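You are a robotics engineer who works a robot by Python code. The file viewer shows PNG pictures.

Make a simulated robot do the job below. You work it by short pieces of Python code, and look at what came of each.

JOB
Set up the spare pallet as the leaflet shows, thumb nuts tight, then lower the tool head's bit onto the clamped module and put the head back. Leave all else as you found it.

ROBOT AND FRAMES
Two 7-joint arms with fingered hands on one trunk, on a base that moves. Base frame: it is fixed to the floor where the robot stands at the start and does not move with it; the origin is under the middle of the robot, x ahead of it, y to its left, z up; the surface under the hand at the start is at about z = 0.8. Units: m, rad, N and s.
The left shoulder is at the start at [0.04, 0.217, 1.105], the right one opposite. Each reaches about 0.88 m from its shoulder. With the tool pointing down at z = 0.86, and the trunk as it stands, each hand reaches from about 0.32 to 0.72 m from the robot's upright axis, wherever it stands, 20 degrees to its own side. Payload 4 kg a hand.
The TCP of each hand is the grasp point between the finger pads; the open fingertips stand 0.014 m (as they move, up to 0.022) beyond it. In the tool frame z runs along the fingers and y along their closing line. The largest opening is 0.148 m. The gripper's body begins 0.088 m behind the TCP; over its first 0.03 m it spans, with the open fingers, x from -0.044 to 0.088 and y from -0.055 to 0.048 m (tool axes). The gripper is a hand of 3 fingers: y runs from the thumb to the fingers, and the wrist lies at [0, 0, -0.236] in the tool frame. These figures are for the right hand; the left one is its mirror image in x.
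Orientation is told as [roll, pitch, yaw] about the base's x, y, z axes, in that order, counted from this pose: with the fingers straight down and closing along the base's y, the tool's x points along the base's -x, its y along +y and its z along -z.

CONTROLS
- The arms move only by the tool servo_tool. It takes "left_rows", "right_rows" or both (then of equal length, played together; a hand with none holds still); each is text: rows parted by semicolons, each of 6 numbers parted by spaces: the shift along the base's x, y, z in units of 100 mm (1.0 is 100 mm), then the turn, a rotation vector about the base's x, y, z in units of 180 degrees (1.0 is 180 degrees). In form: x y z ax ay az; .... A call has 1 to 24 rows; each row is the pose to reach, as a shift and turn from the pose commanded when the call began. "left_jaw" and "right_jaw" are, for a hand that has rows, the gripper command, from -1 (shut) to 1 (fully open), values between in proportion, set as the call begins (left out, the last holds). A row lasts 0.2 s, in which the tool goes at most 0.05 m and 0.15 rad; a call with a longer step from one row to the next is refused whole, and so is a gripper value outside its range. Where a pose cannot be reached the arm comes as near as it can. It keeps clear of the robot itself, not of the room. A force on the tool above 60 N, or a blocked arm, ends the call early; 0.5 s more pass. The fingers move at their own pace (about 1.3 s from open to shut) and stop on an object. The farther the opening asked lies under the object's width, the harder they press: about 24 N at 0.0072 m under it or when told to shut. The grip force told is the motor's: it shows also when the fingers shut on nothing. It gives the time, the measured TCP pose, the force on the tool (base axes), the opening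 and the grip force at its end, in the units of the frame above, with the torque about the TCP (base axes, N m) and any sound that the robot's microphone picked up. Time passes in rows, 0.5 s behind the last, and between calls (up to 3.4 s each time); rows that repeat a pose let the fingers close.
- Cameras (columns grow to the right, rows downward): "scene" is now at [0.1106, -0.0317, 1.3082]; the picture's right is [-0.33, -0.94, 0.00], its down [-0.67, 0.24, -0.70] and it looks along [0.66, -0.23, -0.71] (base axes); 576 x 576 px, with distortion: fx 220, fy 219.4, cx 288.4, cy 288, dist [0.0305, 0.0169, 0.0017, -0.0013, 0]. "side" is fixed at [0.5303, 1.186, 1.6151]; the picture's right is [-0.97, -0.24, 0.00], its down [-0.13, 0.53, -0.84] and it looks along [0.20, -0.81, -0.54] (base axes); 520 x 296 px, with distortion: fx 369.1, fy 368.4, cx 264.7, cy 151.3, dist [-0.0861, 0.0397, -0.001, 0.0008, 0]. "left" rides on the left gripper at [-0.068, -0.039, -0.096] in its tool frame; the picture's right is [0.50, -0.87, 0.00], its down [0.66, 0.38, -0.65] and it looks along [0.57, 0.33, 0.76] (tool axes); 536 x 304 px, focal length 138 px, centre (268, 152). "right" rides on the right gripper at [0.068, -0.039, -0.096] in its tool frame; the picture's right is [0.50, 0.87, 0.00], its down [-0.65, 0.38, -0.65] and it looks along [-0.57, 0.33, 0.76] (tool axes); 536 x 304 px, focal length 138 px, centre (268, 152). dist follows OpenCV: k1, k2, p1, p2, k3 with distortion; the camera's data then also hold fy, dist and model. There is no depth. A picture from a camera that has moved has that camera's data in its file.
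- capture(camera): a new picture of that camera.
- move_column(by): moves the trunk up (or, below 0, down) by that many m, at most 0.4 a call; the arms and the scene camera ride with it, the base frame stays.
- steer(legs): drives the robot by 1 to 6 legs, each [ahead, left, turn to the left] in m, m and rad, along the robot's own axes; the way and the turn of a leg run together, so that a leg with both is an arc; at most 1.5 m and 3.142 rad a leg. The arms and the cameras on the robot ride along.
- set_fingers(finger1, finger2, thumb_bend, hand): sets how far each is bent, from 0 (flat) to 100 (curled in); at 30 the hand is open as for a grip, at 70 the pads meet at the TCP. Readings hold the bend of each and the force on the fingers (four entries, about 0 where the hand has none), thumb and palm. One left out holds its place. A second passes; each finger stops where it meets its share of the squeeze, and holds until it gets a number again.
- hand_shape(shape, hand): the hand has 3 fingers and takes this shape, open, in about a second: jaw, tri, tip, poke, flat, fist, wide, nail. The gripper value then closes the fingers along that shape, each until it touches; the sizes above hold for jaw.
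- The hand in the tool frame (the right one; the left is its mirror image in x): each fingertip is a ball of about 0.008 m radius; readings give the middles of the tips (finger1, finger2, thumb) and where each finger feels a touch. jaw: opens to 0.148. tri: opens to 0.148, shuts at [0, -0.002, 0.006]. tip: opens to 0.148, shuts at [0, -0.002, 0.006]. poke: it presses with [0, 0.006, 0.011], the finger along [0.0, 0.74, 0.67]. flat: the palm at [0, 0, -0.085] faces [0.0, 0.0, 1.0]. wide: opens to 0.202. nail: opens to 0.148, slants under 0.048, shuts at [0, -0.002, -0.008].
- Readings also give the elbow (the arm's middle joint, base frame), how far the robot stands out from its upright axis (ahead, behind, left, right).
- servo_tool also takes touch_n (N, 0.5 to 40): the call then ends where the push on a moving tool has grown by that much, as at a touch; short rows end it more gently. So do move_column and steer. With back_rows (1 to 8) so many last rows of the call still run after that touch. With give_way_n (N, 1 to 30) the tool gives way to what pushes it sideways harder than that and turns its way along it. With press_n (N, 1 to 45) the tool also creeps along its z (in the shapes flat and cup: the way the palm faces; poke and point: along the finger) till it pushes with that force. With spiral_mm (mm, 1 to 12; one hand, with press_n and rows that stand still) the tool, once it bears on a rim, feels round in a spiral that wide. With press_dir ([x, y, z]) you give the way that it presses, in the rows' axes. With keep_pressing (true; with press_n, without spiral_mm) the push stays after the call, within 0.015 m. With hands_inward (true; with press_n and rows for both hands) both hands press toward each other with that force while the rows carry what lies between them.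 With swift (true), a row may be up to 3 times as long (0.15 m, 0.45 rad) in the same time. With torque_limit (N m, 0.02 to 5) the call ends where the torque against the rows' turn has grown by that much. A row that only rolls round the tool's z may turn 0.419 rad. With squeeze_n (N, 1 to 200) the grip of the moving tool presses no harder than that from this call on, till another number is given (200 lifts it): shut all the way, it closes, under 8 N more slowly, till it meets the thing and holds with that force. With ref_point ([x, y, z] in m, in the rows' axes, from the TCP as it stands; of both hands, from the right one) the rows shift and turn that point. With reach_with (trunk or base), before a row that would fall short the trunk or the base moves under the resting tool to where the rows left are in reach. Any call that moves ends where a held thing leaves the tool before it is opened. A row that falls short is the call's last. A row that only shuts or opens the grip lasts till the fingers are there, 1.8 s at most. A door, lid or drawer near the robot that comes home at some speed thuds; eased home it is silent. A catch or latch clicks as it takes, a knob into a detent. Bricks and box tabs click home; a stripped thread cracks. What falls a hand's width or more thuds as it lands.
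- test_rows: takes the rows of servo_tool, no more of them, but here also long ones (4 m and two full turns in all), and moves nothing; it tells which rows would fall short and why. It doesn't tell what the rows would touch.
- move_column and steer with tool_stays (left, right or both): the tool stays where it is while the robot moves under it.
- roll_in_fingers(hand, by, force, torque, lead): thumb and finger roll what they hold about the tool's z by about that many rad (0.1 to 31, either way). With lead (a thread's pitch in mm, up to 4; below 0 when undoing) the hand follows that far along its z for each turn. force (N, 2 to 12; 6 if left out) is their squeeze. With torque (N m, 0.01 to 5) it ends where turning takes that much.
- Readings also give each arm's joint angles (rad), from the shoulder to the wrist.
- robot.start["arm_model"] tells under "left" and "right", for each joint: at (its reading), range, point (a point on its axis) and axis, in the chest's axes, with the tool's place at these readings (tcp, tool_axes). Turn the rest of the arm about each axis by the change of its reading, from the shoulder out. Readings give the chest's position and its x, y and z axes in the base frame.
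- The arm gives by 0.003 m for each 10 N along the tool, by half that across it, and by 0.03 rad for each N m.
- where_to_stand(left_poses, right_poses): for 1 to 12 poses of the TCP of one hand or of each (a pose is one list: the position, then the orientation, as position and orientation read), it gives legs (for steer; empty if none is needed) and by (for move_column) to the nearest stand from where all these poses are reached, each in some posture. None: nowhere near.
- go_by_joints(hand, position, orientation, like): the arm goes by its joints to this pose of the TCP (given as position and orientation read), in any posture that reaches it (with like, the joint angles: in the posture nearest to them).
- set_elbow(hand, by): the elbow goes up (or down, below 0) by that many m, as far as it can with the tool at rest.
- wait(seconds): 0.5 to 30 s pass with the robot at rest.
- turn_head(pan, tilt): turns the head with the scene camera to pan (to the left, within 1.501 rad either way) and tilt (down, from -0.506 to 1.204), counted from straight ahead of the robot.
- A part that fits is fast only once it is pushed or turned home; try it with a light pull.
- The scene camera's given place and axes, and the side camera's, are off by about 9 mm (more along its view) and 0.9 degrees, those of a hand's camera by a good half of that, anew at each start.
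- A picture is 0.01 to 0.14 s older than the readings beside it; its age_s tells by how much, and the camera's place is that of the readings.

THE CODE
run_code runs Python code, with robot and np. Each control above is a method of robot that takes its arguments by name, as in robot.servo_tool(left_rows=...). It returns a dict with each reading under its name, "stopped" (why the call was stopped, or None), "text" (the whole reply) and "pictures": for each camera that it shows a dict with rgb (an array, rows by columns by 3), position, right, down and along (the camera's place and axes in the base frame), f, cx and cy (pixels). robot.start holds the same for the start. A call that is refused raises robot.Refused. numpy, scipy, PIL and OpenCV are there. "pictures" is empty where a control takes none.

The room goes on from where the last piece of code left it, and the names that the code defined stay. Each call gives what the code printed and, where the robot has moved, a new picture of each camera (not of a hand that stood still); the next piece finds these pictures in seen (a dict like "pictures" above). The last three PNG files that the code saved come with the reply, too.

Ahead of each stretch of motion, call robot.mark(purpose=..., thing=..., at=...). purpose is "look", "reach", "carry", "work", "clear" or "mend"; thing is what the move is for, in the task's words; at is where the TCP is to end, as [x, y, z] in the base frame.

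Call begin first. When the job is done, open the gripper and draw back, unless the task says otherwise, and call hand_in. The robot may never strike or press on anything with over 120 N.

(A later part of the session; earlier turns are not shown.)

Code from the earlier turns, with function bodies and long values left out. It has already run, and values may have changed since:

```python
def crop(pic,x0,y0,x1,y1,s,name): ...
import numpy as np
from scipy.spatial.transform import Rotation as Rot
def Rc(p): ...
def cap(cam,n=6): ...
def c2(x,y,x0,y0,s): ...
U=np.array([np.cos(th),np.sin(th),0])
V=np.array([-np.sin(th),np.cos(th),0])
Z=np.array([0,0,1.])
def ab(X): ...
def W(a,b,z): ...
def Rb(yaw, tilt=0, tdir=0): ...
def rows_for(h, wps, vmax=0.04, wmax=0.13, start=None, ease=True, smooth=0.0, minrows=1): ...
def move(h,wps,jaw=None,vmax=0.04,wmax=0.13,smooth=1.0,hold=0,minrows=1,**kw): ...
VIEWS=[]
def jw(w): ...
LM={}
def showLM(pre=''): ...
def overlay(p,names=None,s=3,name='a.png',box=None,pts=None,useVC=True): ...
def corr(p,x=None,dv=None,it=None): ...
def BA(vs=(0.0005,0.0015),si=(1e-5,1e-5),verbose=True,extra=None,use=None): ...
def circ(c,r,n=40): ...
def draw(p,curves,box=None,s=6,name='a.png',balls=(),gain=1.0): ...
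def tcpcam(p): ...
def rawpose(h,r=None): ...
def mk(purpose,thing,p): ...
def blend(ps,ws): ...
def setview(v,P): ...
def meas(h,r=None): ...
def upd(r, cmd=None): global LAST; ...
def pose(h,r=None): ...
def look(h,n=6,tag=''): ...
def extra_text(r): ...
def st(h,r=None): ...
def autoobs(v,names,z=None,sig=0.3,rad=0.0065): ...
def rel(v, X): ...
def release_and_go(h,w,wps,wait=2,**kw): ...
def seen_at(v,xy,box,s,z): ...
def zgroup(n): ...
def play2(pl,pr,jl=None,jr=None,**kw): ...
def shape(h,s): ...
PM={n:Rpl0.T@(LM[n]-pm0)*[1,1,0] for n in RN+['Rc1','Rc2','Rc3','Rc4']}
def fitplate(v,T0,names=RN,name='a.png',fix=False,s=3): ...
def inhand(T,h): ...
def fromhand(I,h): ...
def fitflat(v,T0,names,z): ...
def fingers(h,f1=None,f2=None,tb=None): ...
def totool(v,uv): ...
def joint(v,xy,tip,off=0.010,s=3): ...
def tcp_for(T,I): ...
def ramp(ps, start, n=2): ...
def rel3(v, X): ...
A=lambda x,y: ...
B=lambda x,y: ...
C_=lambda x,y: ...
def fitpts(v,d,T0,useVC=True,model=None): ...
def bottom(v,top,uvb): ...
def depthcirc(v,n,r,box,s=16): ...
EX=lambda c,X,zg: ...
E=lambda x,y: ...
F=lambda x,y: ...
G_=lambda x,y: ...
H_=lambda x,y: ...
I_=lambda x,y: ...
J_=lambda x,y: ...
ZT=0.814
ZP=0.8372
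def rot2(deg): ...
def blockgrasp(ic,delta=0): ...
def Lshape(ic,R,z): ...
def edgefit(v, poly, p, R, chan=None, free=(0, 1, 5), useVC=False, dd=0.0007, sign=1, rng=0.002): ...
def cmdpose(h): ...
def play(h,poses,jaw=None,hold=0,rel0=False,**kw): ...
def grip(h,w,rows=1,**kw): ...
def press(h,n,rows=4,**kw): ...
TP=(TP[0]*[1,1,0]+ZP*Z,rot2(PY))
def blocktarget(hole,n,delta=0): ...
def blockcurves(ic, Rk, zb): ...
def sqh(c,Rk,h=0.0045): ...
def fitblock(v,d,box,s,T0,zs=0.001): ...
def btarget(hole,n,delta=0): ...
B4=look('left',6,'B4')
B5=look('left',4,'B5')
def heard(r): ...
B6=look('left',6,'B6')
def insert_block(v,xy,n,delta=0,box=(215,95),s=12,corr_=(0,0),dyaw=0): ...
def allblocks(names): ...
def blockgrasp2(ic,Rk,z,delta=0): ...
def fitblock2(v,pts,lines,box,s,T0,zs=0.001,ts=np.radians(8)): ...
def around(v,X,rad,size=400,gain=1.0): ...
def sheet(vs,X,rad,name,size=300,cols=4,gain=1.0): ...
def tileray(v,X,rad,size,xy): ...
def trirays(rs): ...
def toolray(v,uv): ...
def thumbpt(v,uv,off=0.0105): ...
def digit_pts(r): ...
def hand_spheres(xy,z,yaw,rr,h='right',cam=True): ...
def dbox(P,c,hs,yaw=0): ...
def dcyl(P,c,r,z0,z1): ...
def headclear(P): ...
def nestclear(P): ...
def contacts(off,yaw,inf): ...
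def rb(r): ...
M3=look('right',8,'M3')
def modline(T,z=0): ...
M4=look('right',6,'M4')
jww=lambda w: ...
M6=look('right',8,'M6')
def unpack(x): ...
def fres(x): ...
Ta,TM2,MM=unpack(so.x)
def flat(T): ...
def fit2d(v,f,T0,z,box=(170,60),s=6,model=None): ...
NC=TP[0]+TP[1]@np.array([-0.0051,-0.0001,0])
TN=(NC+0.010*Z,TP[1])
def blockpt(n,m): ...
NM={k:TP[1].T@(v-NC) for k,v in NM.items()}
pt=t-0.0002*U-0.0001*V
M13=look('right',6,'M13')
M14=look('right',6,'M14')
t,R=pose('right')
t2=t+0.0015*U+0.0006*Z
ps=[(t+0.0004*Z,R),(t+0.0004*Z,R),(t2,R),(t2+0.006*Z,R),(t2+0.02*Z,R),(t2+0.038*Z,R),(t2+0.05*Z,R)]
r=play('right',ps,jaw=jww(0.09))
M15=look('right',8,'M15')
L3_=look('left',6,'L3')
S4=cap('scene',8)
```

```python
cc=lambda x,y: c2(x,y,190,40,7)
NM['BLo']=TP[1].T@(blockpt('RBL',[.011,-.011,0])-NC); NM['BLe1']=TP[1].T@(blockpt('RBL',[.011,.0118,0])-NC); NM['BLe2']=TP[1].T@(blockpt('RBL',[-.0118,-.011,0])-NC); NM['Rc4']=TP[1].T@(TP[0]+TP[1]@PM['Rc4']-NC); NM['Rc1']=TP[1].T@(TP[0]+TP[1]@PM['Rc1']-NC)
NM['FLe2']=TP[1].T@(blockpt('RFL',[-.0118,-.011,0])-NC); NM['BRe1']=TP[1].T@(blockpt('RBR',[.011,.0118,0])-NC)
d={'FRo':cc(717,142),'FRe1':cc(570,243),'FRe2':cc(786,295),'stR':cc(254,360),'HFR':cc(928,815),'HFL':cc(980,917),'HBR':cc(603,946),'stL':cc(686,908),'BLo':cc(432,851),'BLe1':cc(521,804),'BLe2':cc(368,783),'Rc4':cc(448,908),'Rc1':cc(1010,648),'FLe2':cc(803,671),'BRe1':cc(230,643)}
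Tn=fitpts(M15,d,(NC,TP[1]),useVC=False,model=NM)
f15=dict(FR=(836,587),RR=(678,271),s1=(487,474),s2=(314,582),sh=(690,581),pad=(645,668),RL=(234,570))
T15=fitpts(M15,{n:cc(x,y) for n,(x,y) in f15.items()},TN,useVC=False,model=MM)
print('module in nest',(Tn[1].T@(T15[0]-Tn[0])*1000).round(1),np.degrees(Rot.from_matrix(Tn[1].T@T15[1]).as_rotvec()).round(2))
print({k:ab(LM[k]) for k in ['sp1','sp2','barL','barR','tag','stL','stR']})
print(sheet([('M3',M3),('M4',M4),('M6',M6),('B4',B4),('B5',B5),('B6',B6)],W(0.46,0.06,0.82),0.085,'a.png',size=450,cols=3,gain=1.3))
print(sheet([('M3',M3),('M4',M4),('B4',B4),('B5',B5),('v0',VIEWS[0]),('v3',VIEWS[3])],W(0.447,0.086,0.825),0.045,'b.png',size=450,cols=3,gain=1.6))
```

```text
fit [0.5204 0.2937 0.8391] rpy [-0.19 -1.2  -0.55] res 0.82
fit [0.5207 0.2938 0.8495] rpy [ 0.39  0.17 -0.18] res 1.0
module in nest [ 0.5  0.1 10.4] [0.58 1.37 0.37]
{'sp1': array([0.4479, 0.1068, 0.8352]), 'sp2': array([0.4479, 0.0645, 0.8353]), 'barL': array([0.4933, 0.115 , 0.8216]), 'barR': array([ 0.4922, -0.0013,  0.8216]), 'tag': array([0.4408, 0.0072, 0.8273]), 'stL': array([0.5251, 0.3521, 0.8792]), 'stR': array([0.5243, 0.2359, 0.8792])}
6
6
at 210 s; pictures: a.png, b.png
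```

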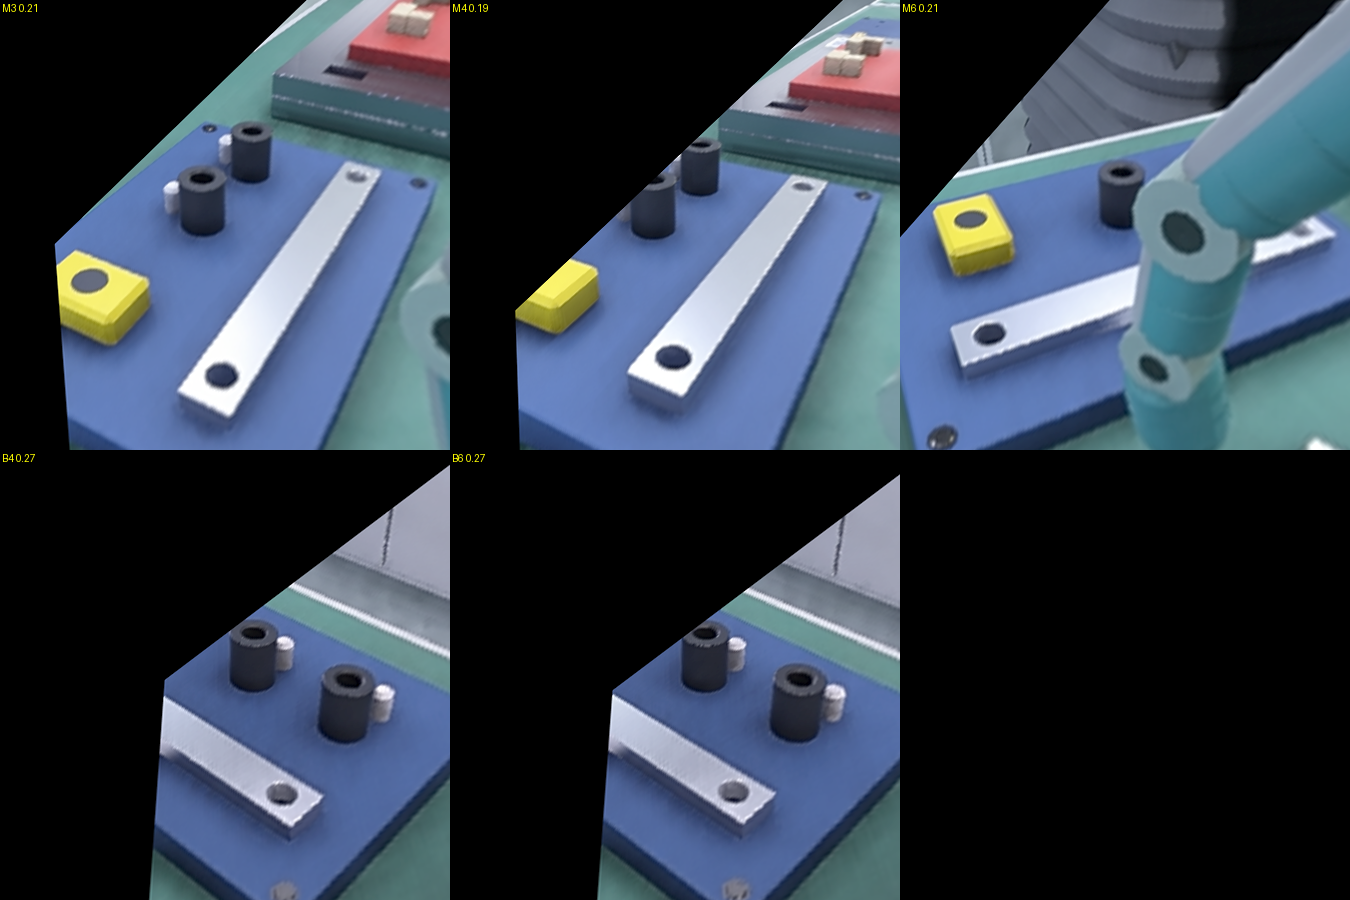

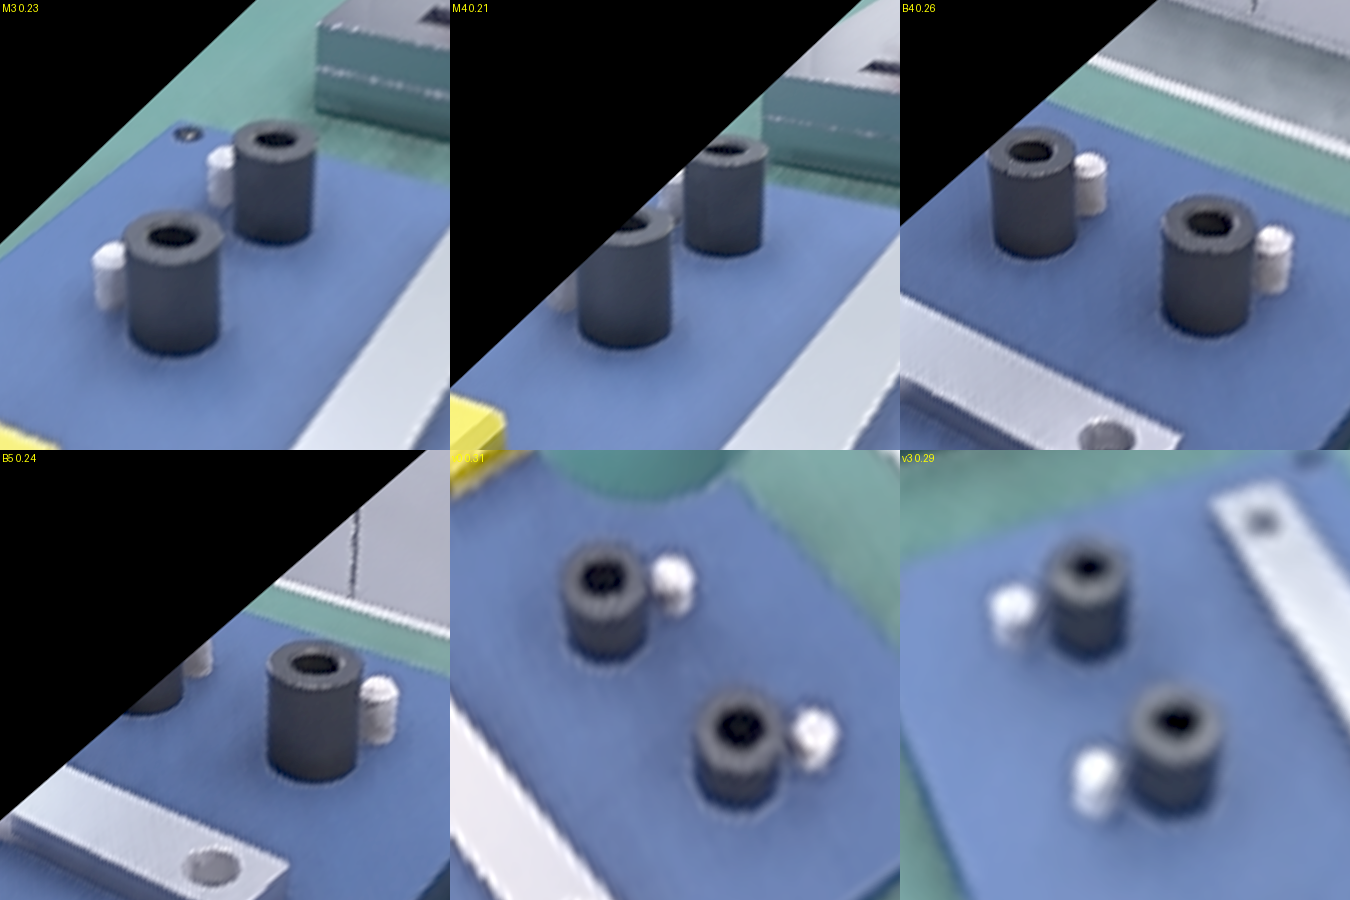

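```python
sp=LM['sp1']; ZG=ZT+0.0212
mk('reach','spacer',sp*[1,1,0]+ZG*Z)
r=move('right',[(W(0.505,0.24,0.91),Rb(40)),(sp*[1,1,0]+0.89*Z+0.01*V,Rb(85)),(sp*[1,1,0]+0.858*Z,Rb(90))],jaw=jww(0.032),vmax=0.04,wmax=0.145,smooth=0.7,hold=1); st('right',r)
N1=look('right',6,'N1')
def ringfit(v,c,r,z,sign=-1,chan=(0.3,0.3,0.4),rng=0.002,dd=0.0006):
    tt=np.linspace(0,2*np.pi,40,endpoint=False); poly=np.c_[r*np.cos(tt),r*np.sin(tt)]
    return edgefit(v,poly,c*[1,1,0]+z*Z,rot2(0),chan=chan,free=(0,1),sign=sign,rng=rng,dd=dd)[0]
draw(N1,[circ(LM['sp1'],0.00875),circ(LM['sp1'],0.0046),circ(LM['sp2'],0.00875),circ(LM['sp1']*[1,1,0]+ZT*Z,0.00875)],(215,85,315,165),12,'a.png',gain=1.5)
```

```text
right abz [0.4481 0.1065 0.8579] rpy [-0.05 -0.   89.92] F [-0.6 -0.5 -0.3] M [-0.02 -0.02 -0.01] w 0.0314 g 0.1 ff [0.1, 0.0, 0.0, 0.0, 0.0, 0.0] q7 0.742 t 212.8 | None
at 213 s; pictures: scene, right, side, a.png
```

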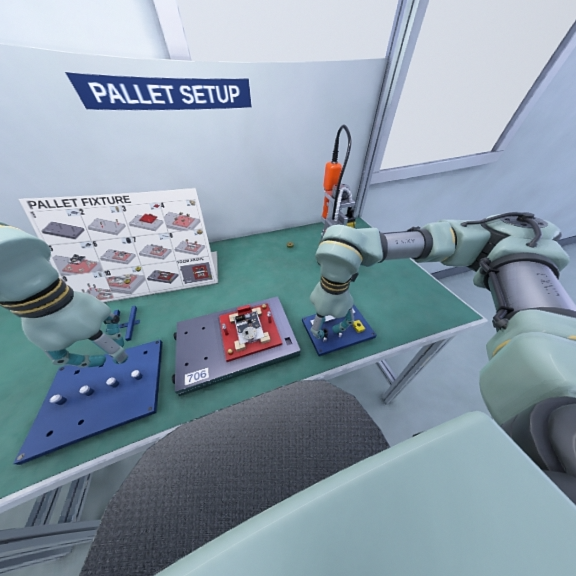

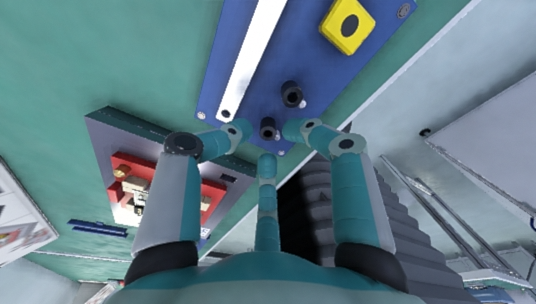

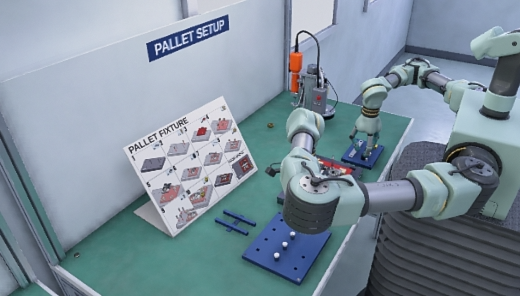

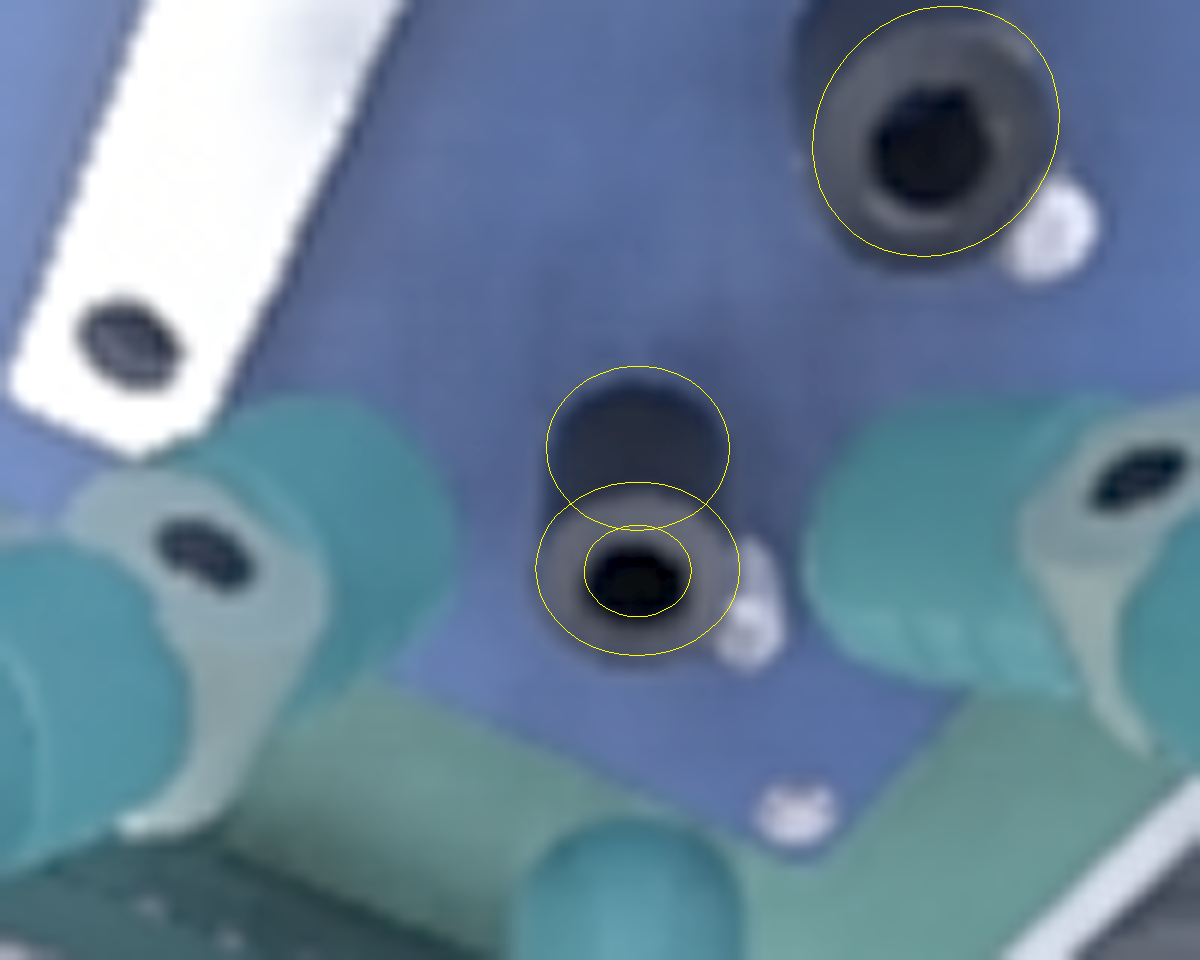

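```python
s1_=seen_at(N1,(635,583),(215,85),12,0.8353); s2_=seen_at(N1,(930,147),(215,85),12,0.8353); print(ab(s1_),ab(s2_))
pg=s1_*[1,1,0]+ZG*Z
mk('reach','spacer',pg)
r=move('right',[(pg,Rb(90))],vmax=0.012); st('right',r)
r=play('right',[(pg,Rb(90))]*3,jaw=jww(0.0115),squeeze_n=15); st('right',r); print(r['right_touch'],r['right_fingertips'])
N2=look('right',6,'N2'); t,R=pose('right'); draw(N2,[circ(t*[1,1,0]+0.8353*Z,0.00875),circ(t*[1,1,0]+0.8353*Z,0.0046)],(235,115,295,165),18,'a.png',gain=1.5)
```

```text
[0.4476 0.1079 0.8353] [0.4478 0.0652 0.8353]
right abz [0.4476 0.1081 0.8354] rpy [-0.05  0.02 89.92] F [-0.2 -0.6  0. ] M [-0.03 -0.01 -0.01] w 0.0314 g 0.2 ff [0.0, 0.1, 0.0, 0.0, 0.1, 0.0] q7 0.764 t 213.9 | None
right abz [0.4475 0.1081 0.8353] rpy [-0.05  0.02 89.93] F [-0.4 -0.3  1. ] M [ 0.    0.03 -0.01] w 0.0155 g 9.1 ff [8.2, 8.3, 0.0, 0.1, 8.2, 0.0] q7 0.766 t 215.0 | None
[[0.0057, 0.0041, 0.0054], [-0.0089, 0.0037, 0.0046], [-0.0004, -0.0099, 0.0044]] [[0.0118, 0.0059, 0.0049], [-0.0127, 0.0074, 0.0043], [0.0003, -0.0149, 0.0044]]
at 215 s; pictures: scene, right, side, a.png
```

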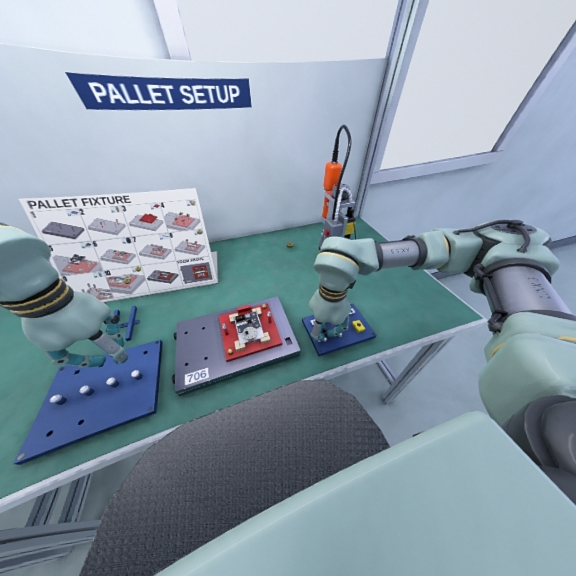

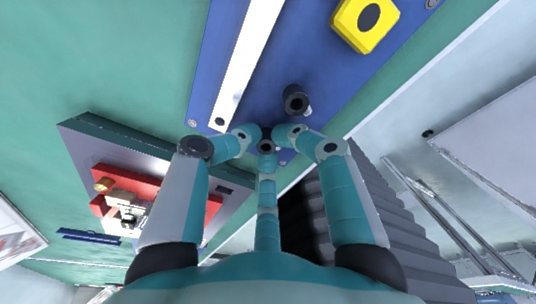

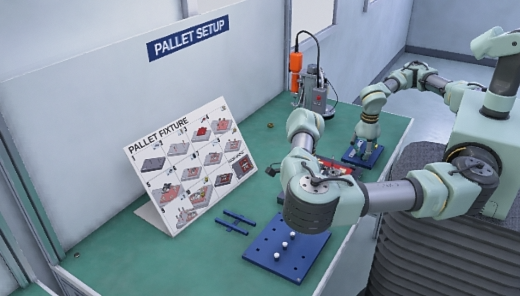

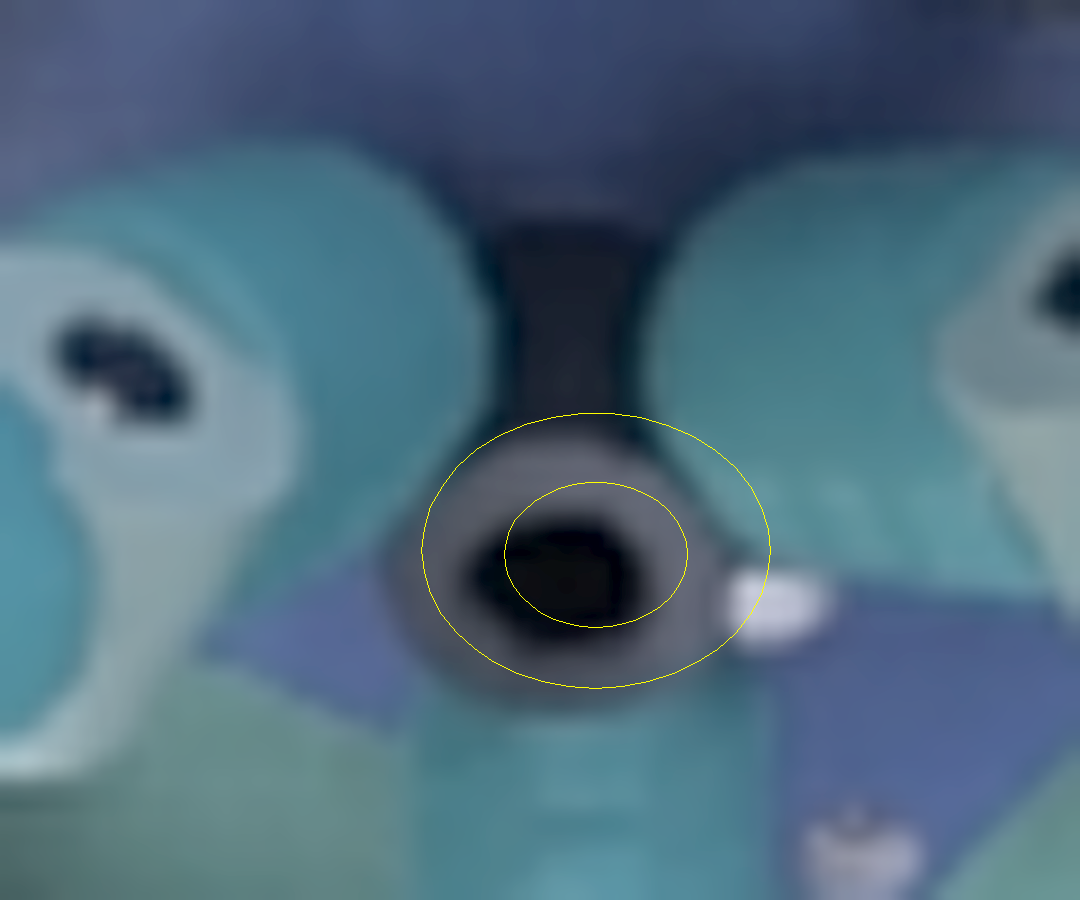

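```python
t,R=pose('right')
Xs=seen_at(N2,(555,578),(235,115),18,0.8353); ISP=R.T@(Xs-t); print(ISP)
Rt=Rb(70); pt=LM['stL']*[1,1,0]+(ZP+0.0213)*Z-Rt@ISP
mk('carry','spacer',pt)
ps=[(t+0.004*Z,R),(t+0.016*Z,R)]
ps+=rows_for('right',[(t*[1,1,0]+0.895*Z+0.015*V,Rb(88)),(W(0.49,0.25,0.918),Rb(78)),(pt*[1,1,0]+0.918*Z,Rt),(pt*[1,1,0]+0.911*Z,Rt)],0.045,0.14,start=ps[-1],smooth=0.7)
r=play('right',ps,hold=1); st('right',r); print(r['right_touch'])
N3=look('right',6,'N3'); t,R=pose('right'); c=t+R@ISP
draw(N3,[circ(c,0.00875),circ(c,0.0046),circ(c-0.0213*Z,0.00875),circ(LM['stL'],0.004),circ(LM['stL']*[1,1,0]+ZP*Z,0.0045)],(230,90,305,165),14,'a.png',gain=1.5)
```

```text
[-0.00223103 -0.00110775  0.00001698]
right abz [0.5231 0.3504 0.9112] rpy [ 0.11 -0.07 70.1 ] F [-0.4 -0.4  0.3] M [ 0.02 -0.04 -0.01] w 0.0164 g 10.5 ff [8.4, 8.9, 0.0, 0.1, 9.3, 0.0] q7 1.169 t 218.3 | None
[[0.0063, 0.0026, 0.0055], [-0.0092, 0.0037, 0.0046], [-0.0016, -0.0106, 0.0049]]
at 218 s; pictures: scene, right, side, a.png
```

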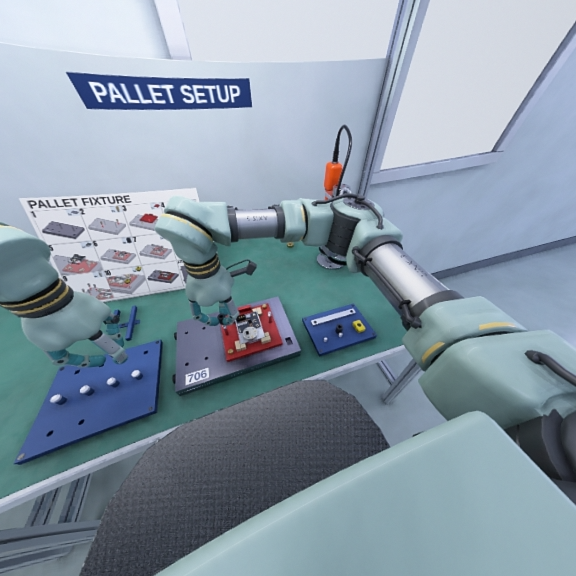

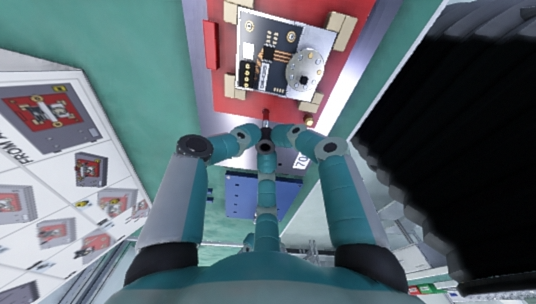

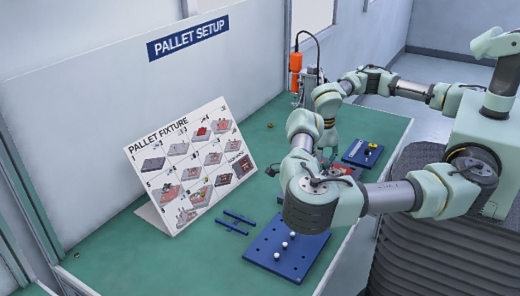

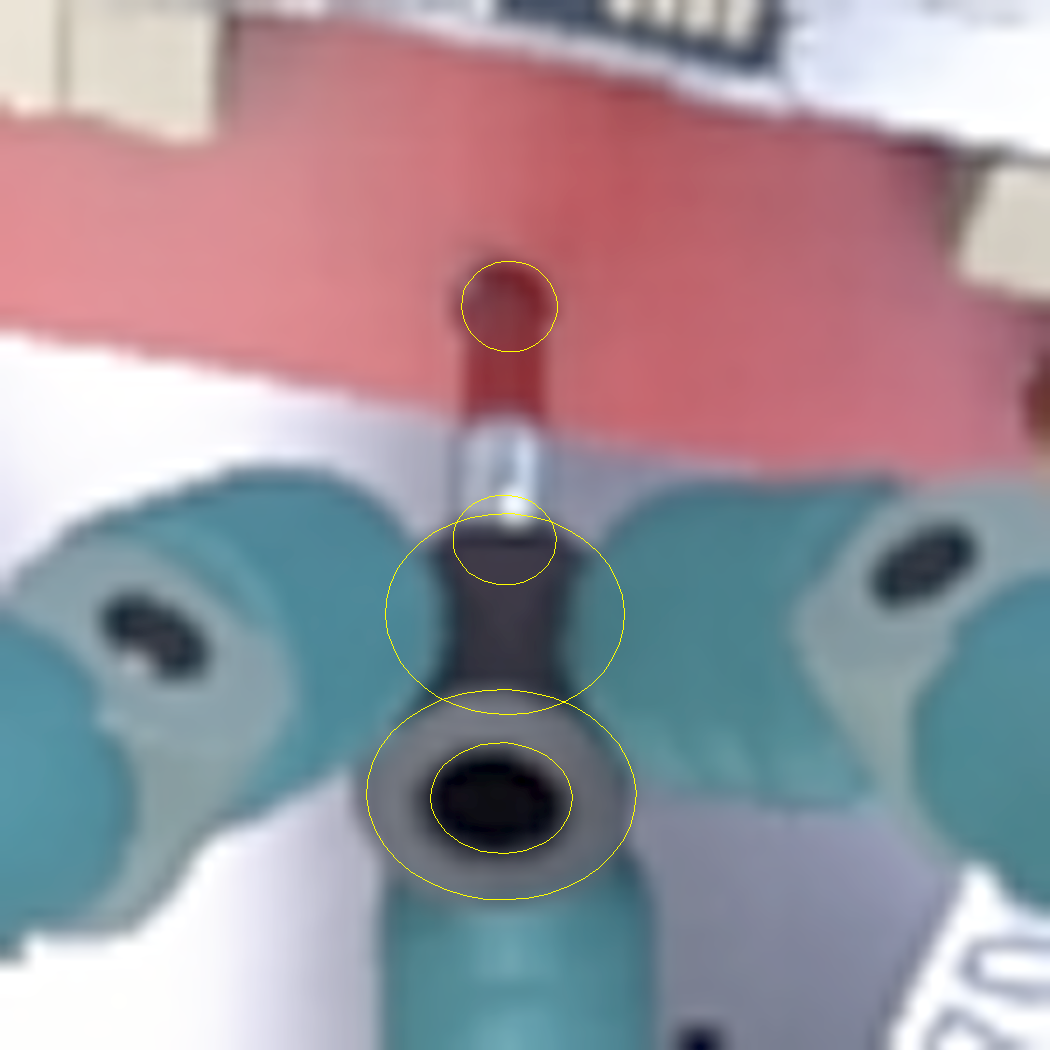

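```python
t,R=pose('right'); hd=lambda d: np.cos(np.radians(d))*U+np.sin(np.radians(d))*V
p0=t+0.0008*hd(280)
r=move('right',[(p0*[1,1,0]+0.903*Z,R),(p0*[1,1,0]+0.892*Z,R)],vmax=0.004,touch_n=3,smooth=0.3); st('right',r)
if not r['stopped']:
    r=move('right',[(p0*[1,1,0]+(ZP+0.0192)*Z,R)],vmax=0.006,touch_n=4); st('right',r)
print(heard(r),r['right_touch'])
N4=look('right',4,'N4'); crop(N4,200,70,340,190,8,'a.png')
```

```text
right abz [0.5229 0.3494 0.8923] rpy [ 0.2  -0.11 70.21] F [0.  2.  0.3] M [ 0.03 -0.01  0.01] w 0.0164 g 10.6 ff [7.5, 9.8, 0.0, 0.0, 9.2, 0.0] q7 1.182 t 220.0 | None
right abz [0.5234 0.3487 0.8576] rpy [-0.16 -0.11 69.87] F [-0.9  3.2  2.2] M [-0.02 -0.01  0.03] w 0.0166 g 15.6 ff [12.3, 14.5, 0.0, 0.1, 13.3, 0.1] q7 1.196 t 222.8 | stopped in row 7 (right hand): the force on the tool changed by as much as was asked; the commanded pose now lies on the row's line, as far along as the tool got
  >> stopped in row 7 (right hand): the force on the tool changed by as much as was asked; the commanded pose now lies on the row's line, as far along as the tool got
[] [[0.0066, 0.0026, 0.0042], [-0.0087, 0.0043, 0.0051], [-0.0007, -0.0099, 0.0051]]
at 223 s; pictures: scene, right, side, a.png
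```

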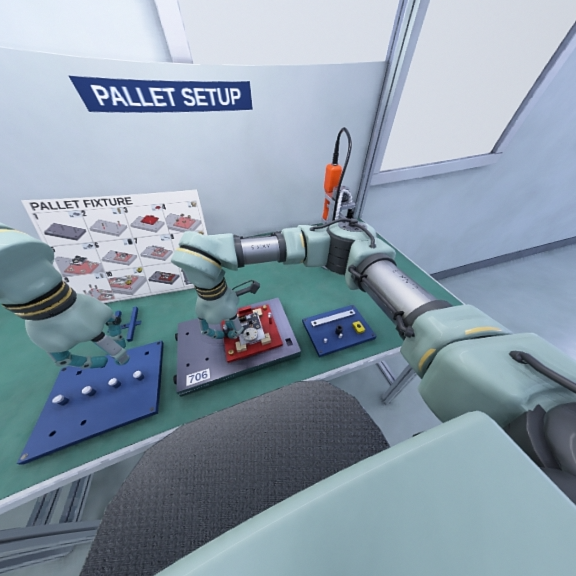

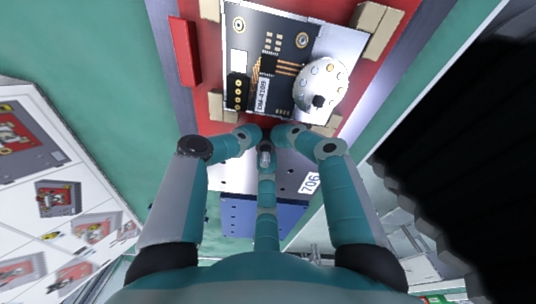

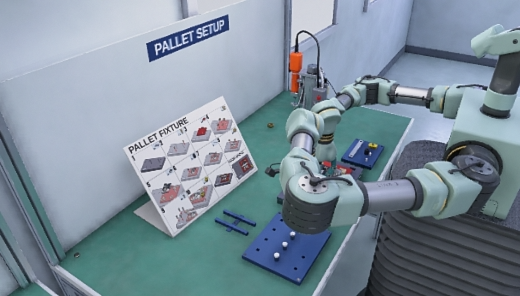

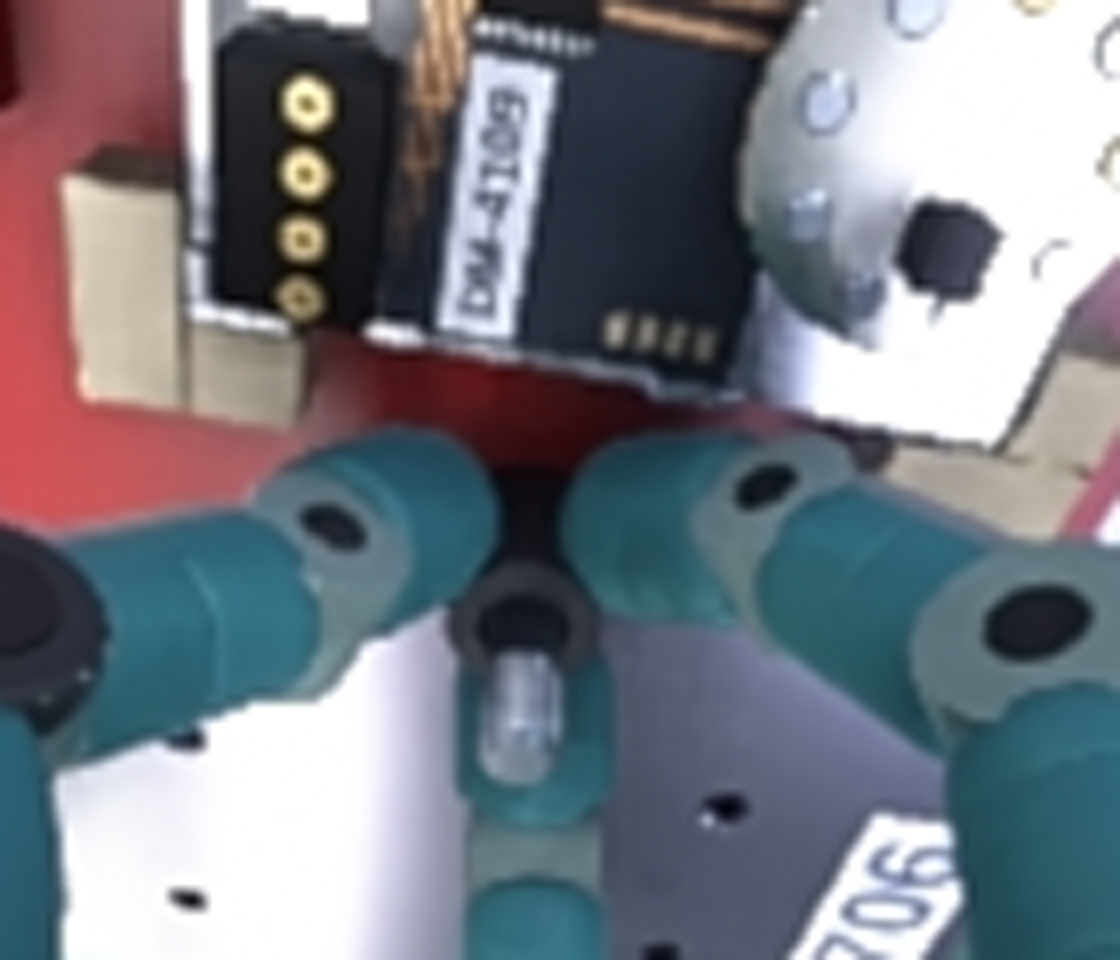

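```python
t,R=pose('right'); t2=t+0.001*V+0.0006*Z
mk('clear','spacer',t2*[1,1,0]+0.905*Z)
ps=[(t2,R)]*2+[(t2+0.008*Z,R),(t2+0.028*Z,R),(t2+0.047*Z,R)]
r=play('right',ps,jaw=jww(0.03),rel0=True); st('right',r)
N5=look('right',4,'N5')
pg=s2_*[1,1,0]+ZG*Z
mk('reach','spacer',pg)
r=move('right',[(W(0.49,0.25,0.915),Rb(78)),(pg*[1,1,0]+0.888*Z+0.012*V,Rb(90)),(pg*[1,1,0]+0.858*Z,Rb(90))],vmax=0.045,wmax=0.145,smooth=0.7,hold=1); st('right',r)
N6=look('right',6,'N6')
draw(N6,[circ(s2_,0.00875),circ(s2_,0.0046),circ(s2_*[1,1,0]+ZT*Z,0.00875)],(215,85,315,165),12,'a.png',gain=1.5); crop(N5,200,40,340,170,7,'b.png')
```

```text
right abz [0.5233 0.3499 0.9053] rpy [-0.13 -0.08 69.86] F [-0.1 -0.3  0.8] M [ 0.01 -0.03  0.01] w 0.0295 g 0.1 ff [0.0, 0.1, 0.0, 0.0, 0.0, 0.0] q7 1.176 t 224.4 | None
right abz [0.448  0.0649 0.858 ] rpy [ 0.05  0.04 90.  ] F [ 0.9  0.6 -0.2] M [ 0.01 -0.02  0.03] w 0.0294 g 0.1 ff [0.0, 0.0, 0.1, 0.0, 0.1, 0.1] q7 0.627 t 227.4 | None
at 227 s; pictures: scene, right, side, a.png, b.png
```

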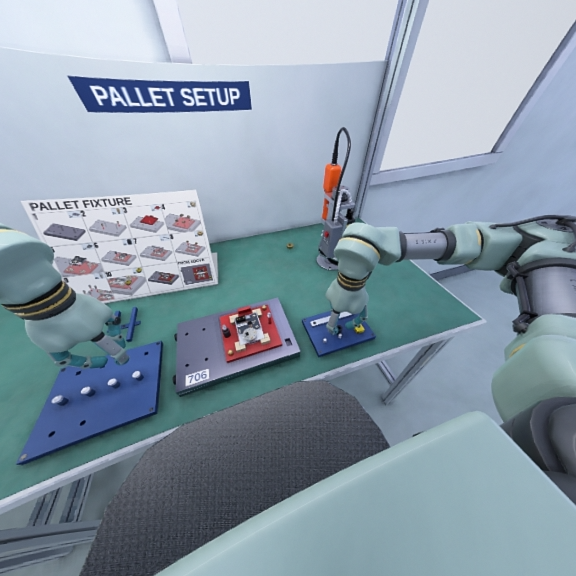

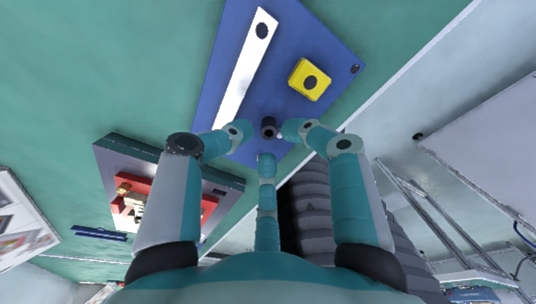

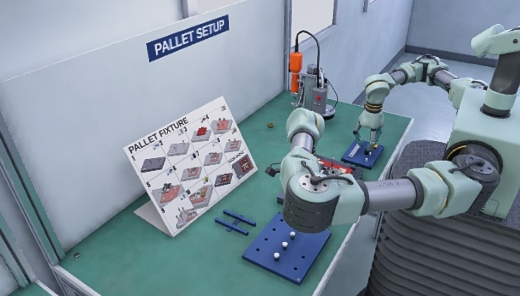

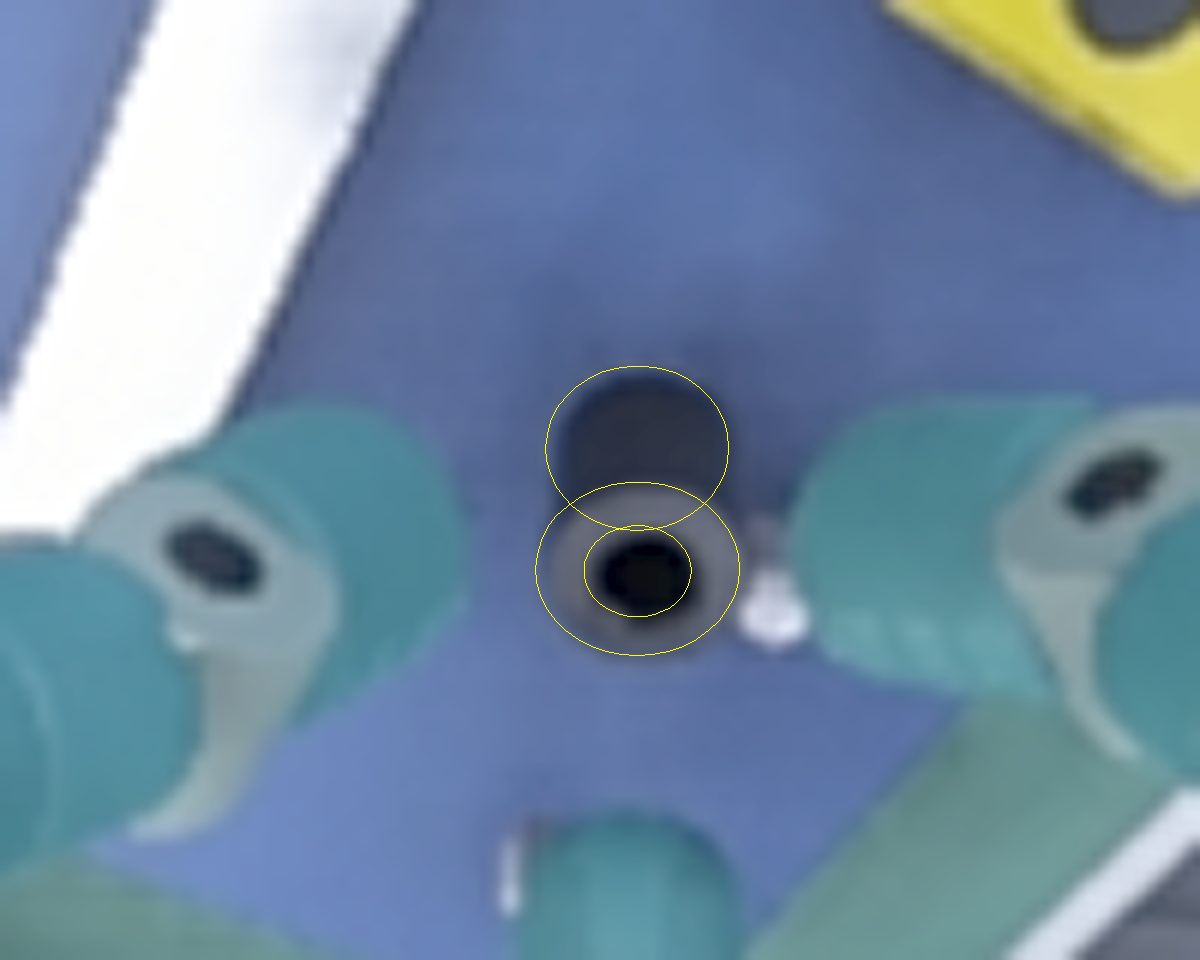

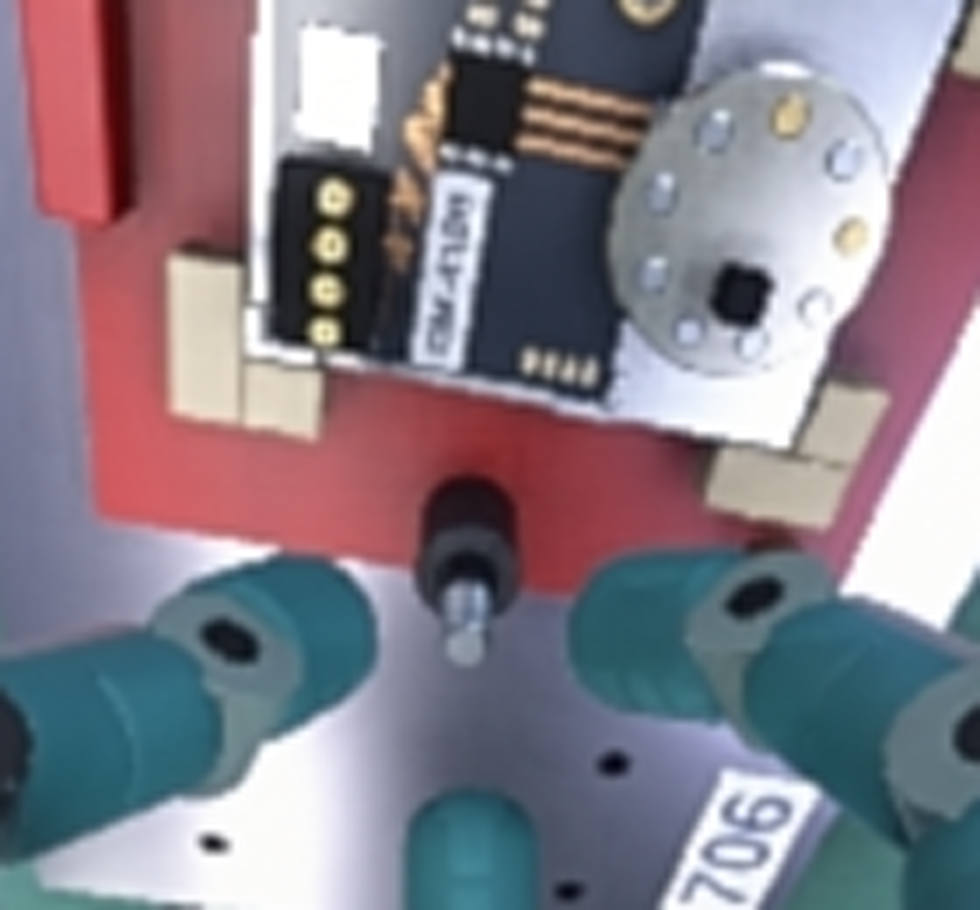

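```python
s2_=seen_at(N6,(648,576),(215,85),12,0.8353); Rg=Rb(90)
pg=s2_*[1,1,0]+ZG*Z-Rg@np.array([-0.0015,-0.0008,0])
mk('reach','spacer',pg)
r=move('right',[(pg,Rg)],vmax=0.012)
r=play('right',[(pg,Rg)]*3,jaw=jww(0.0115)); st('right',r); print(r['right_touch'])
N7=look('right',6,'N7')
t,R=pose('right'); Rt=Rb(108); pt=LM['stR']*[1,1,0]+(ZP+0.0213)*Z-Rt@ISP*[1,1,0]
mk('carry','spacer',pt)
ps=[(t+0.004*Z,R),(t+0.016*Z,R)]
ps+=rows_for('right',[(t*[1,1,0]+0.89*Z+0.015*V,Rb(92)),(pt*[1,1,0]+0.918*Z-0.02*V-0.01*U,Rt),(pt*[1,1,0]+0.911*Z,Rt)],0.04,0.14,start=ps[-1],smooth=0.7)
r=play('right',ps,hold=1); st('right',r); print(r['right_touch'])
N8=look('right',6,'N8'); t,R=pose('right'); c=t+R@ISP
draw(N8,[circ(c,0.00875),circ(c,0.0046),circ(c-0.0213*Z,0.00875),circ(LM['stR'],0.004),circ(LM['stR']*[1,1,0]+ZP*Z,0.0045)],(230,90,305,165),14,'a.png',gain=1.5)
```

```text
right abz [0.4463 0.0638 0.8352] rpy [ 0.03  0.05 90.01] F [-0.   0.4 -0.8] M [ 0.05 -0.02  0.01] w 0.0165 g 15.7 ff [10.9, 11.4, 0.0, 0.1, 11.2, 0.0] q7 0.646 t 229.6 | None
[[0.0074, 0.0037, 0.0045], [-0.0078, 0.0062, 0.0049], [-0.0011, -0.0093, 0.005]]
right abz [0.5238 0.2335 0.9109] rpy [  0.07  -0.12 108.08] F [0.1 0.3 0.5] M [-0.01  0.01  0.01] w 0.0163 g 15.0 ff [11.8, 13.4, 0.0, 0.0, 13.3, 0.0] q7 0.452 t 233.0 | None
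[[0.0072, 0.0039, 0.0049], [-0.0089, 0.004, 0.0044], [-0.0013, -0.009, 0.0055]]
at 233 s; pictures: scene, right, side, a.png
```

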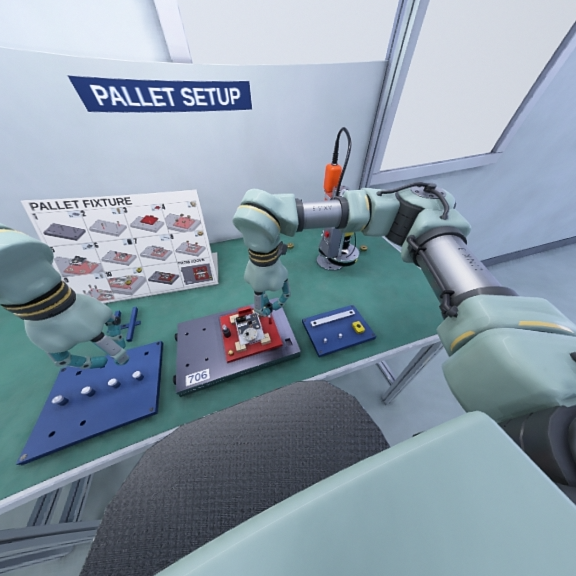

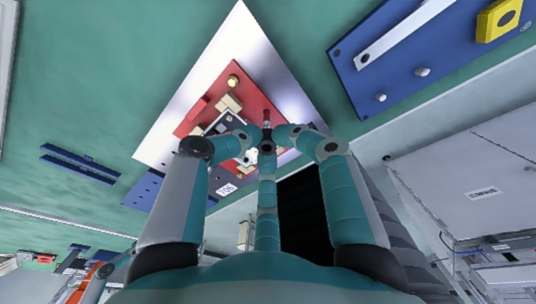

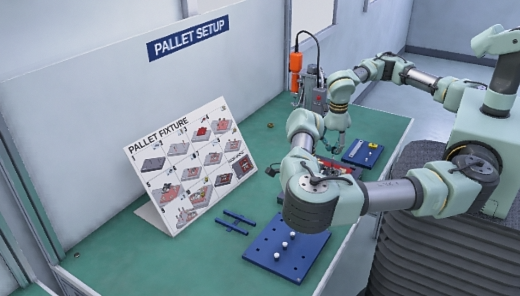

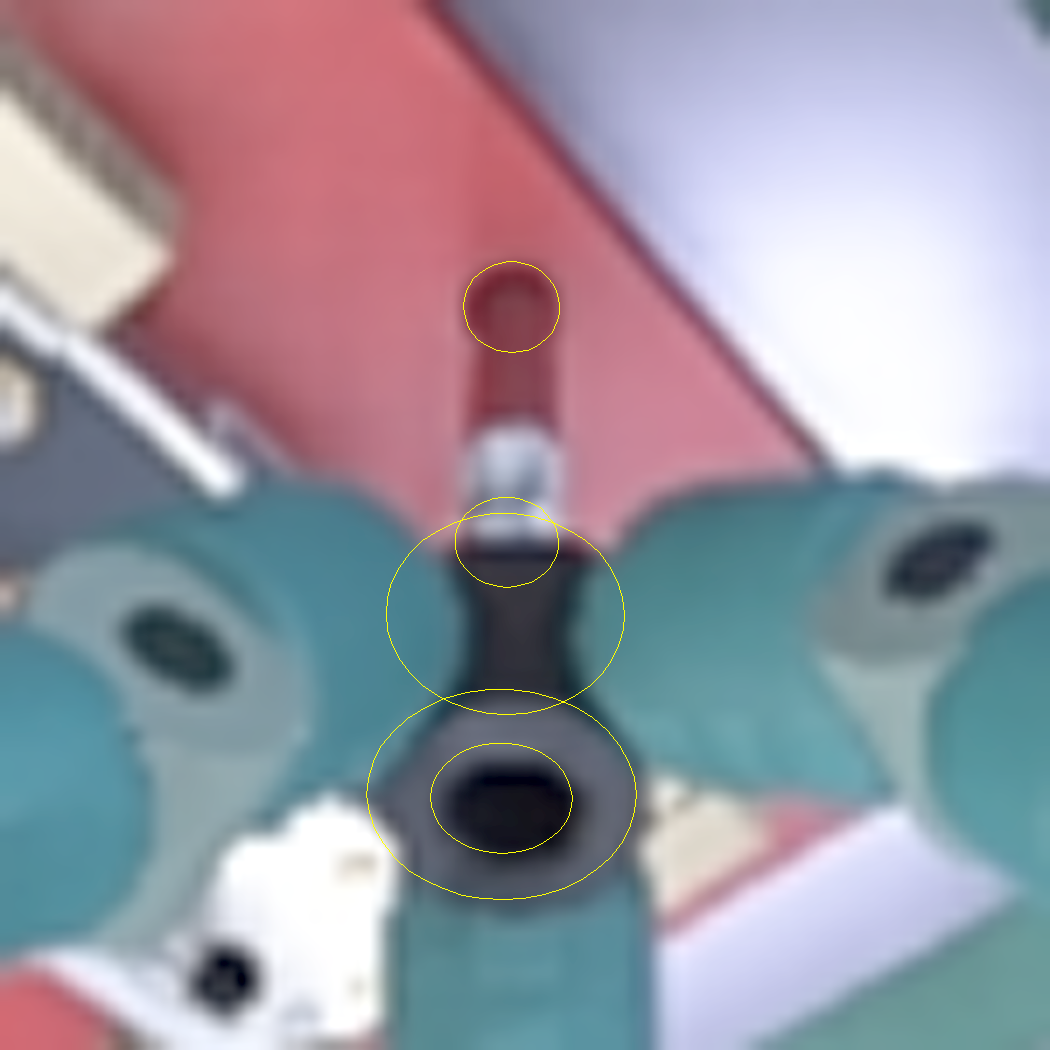

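```python
t,R=pose('right'); p0=t+0.0005*hd(318)+0.0003*hd(48)
r=move('right',[(p0*[1,1,0]+0.903*Z,R),(p0*[1,1,0]+0.892*Z,R)],vmax=0.004,touch_n=3,smooth=0.3); st('right',r)
if not r['stopped']:
    r=move('right',[(p0*[1,1,0]+(ZP+0.0192)*Z,R)],vmax=0.006,touch_n=4); st('right',r)
print(heard(r),r['right_touch'])
N9=look('right',4,'N9'); crop(N9,200,70,340,190,8,'a.png')
```

```text
right abz [0.524  0.2335 0.8922] rpy [  0.12  -0.18 108.12] F [ 1.1  0.5 -0.1] M [0.   0.02 0.03] w 0.0162 g 14.6 ff [11.5, 13.9, 0.0, 0.0, 13.6, 0.0] q7 0.466 t 234.6 | None
right abz [0.5244 0.2332 0.8568] rpy [ -0.    -0.06 108.11] F [-1.5  1.9  2.5] M [ 0.03 -0.02 -0.02] w 0.0162 g 14.7 ff [11.7, 13.9, 0.0, 0.0, 13.5, 0.0] q7 0.492 t 236.6 | None
[] [[0.0066, 0.0035, 0.0048], [-0.0095, 0.0043, 0.0047], [-0.0014, -0.0091, 0.0044]]
at 237 s; pictures: scene, right, side, a.png
```

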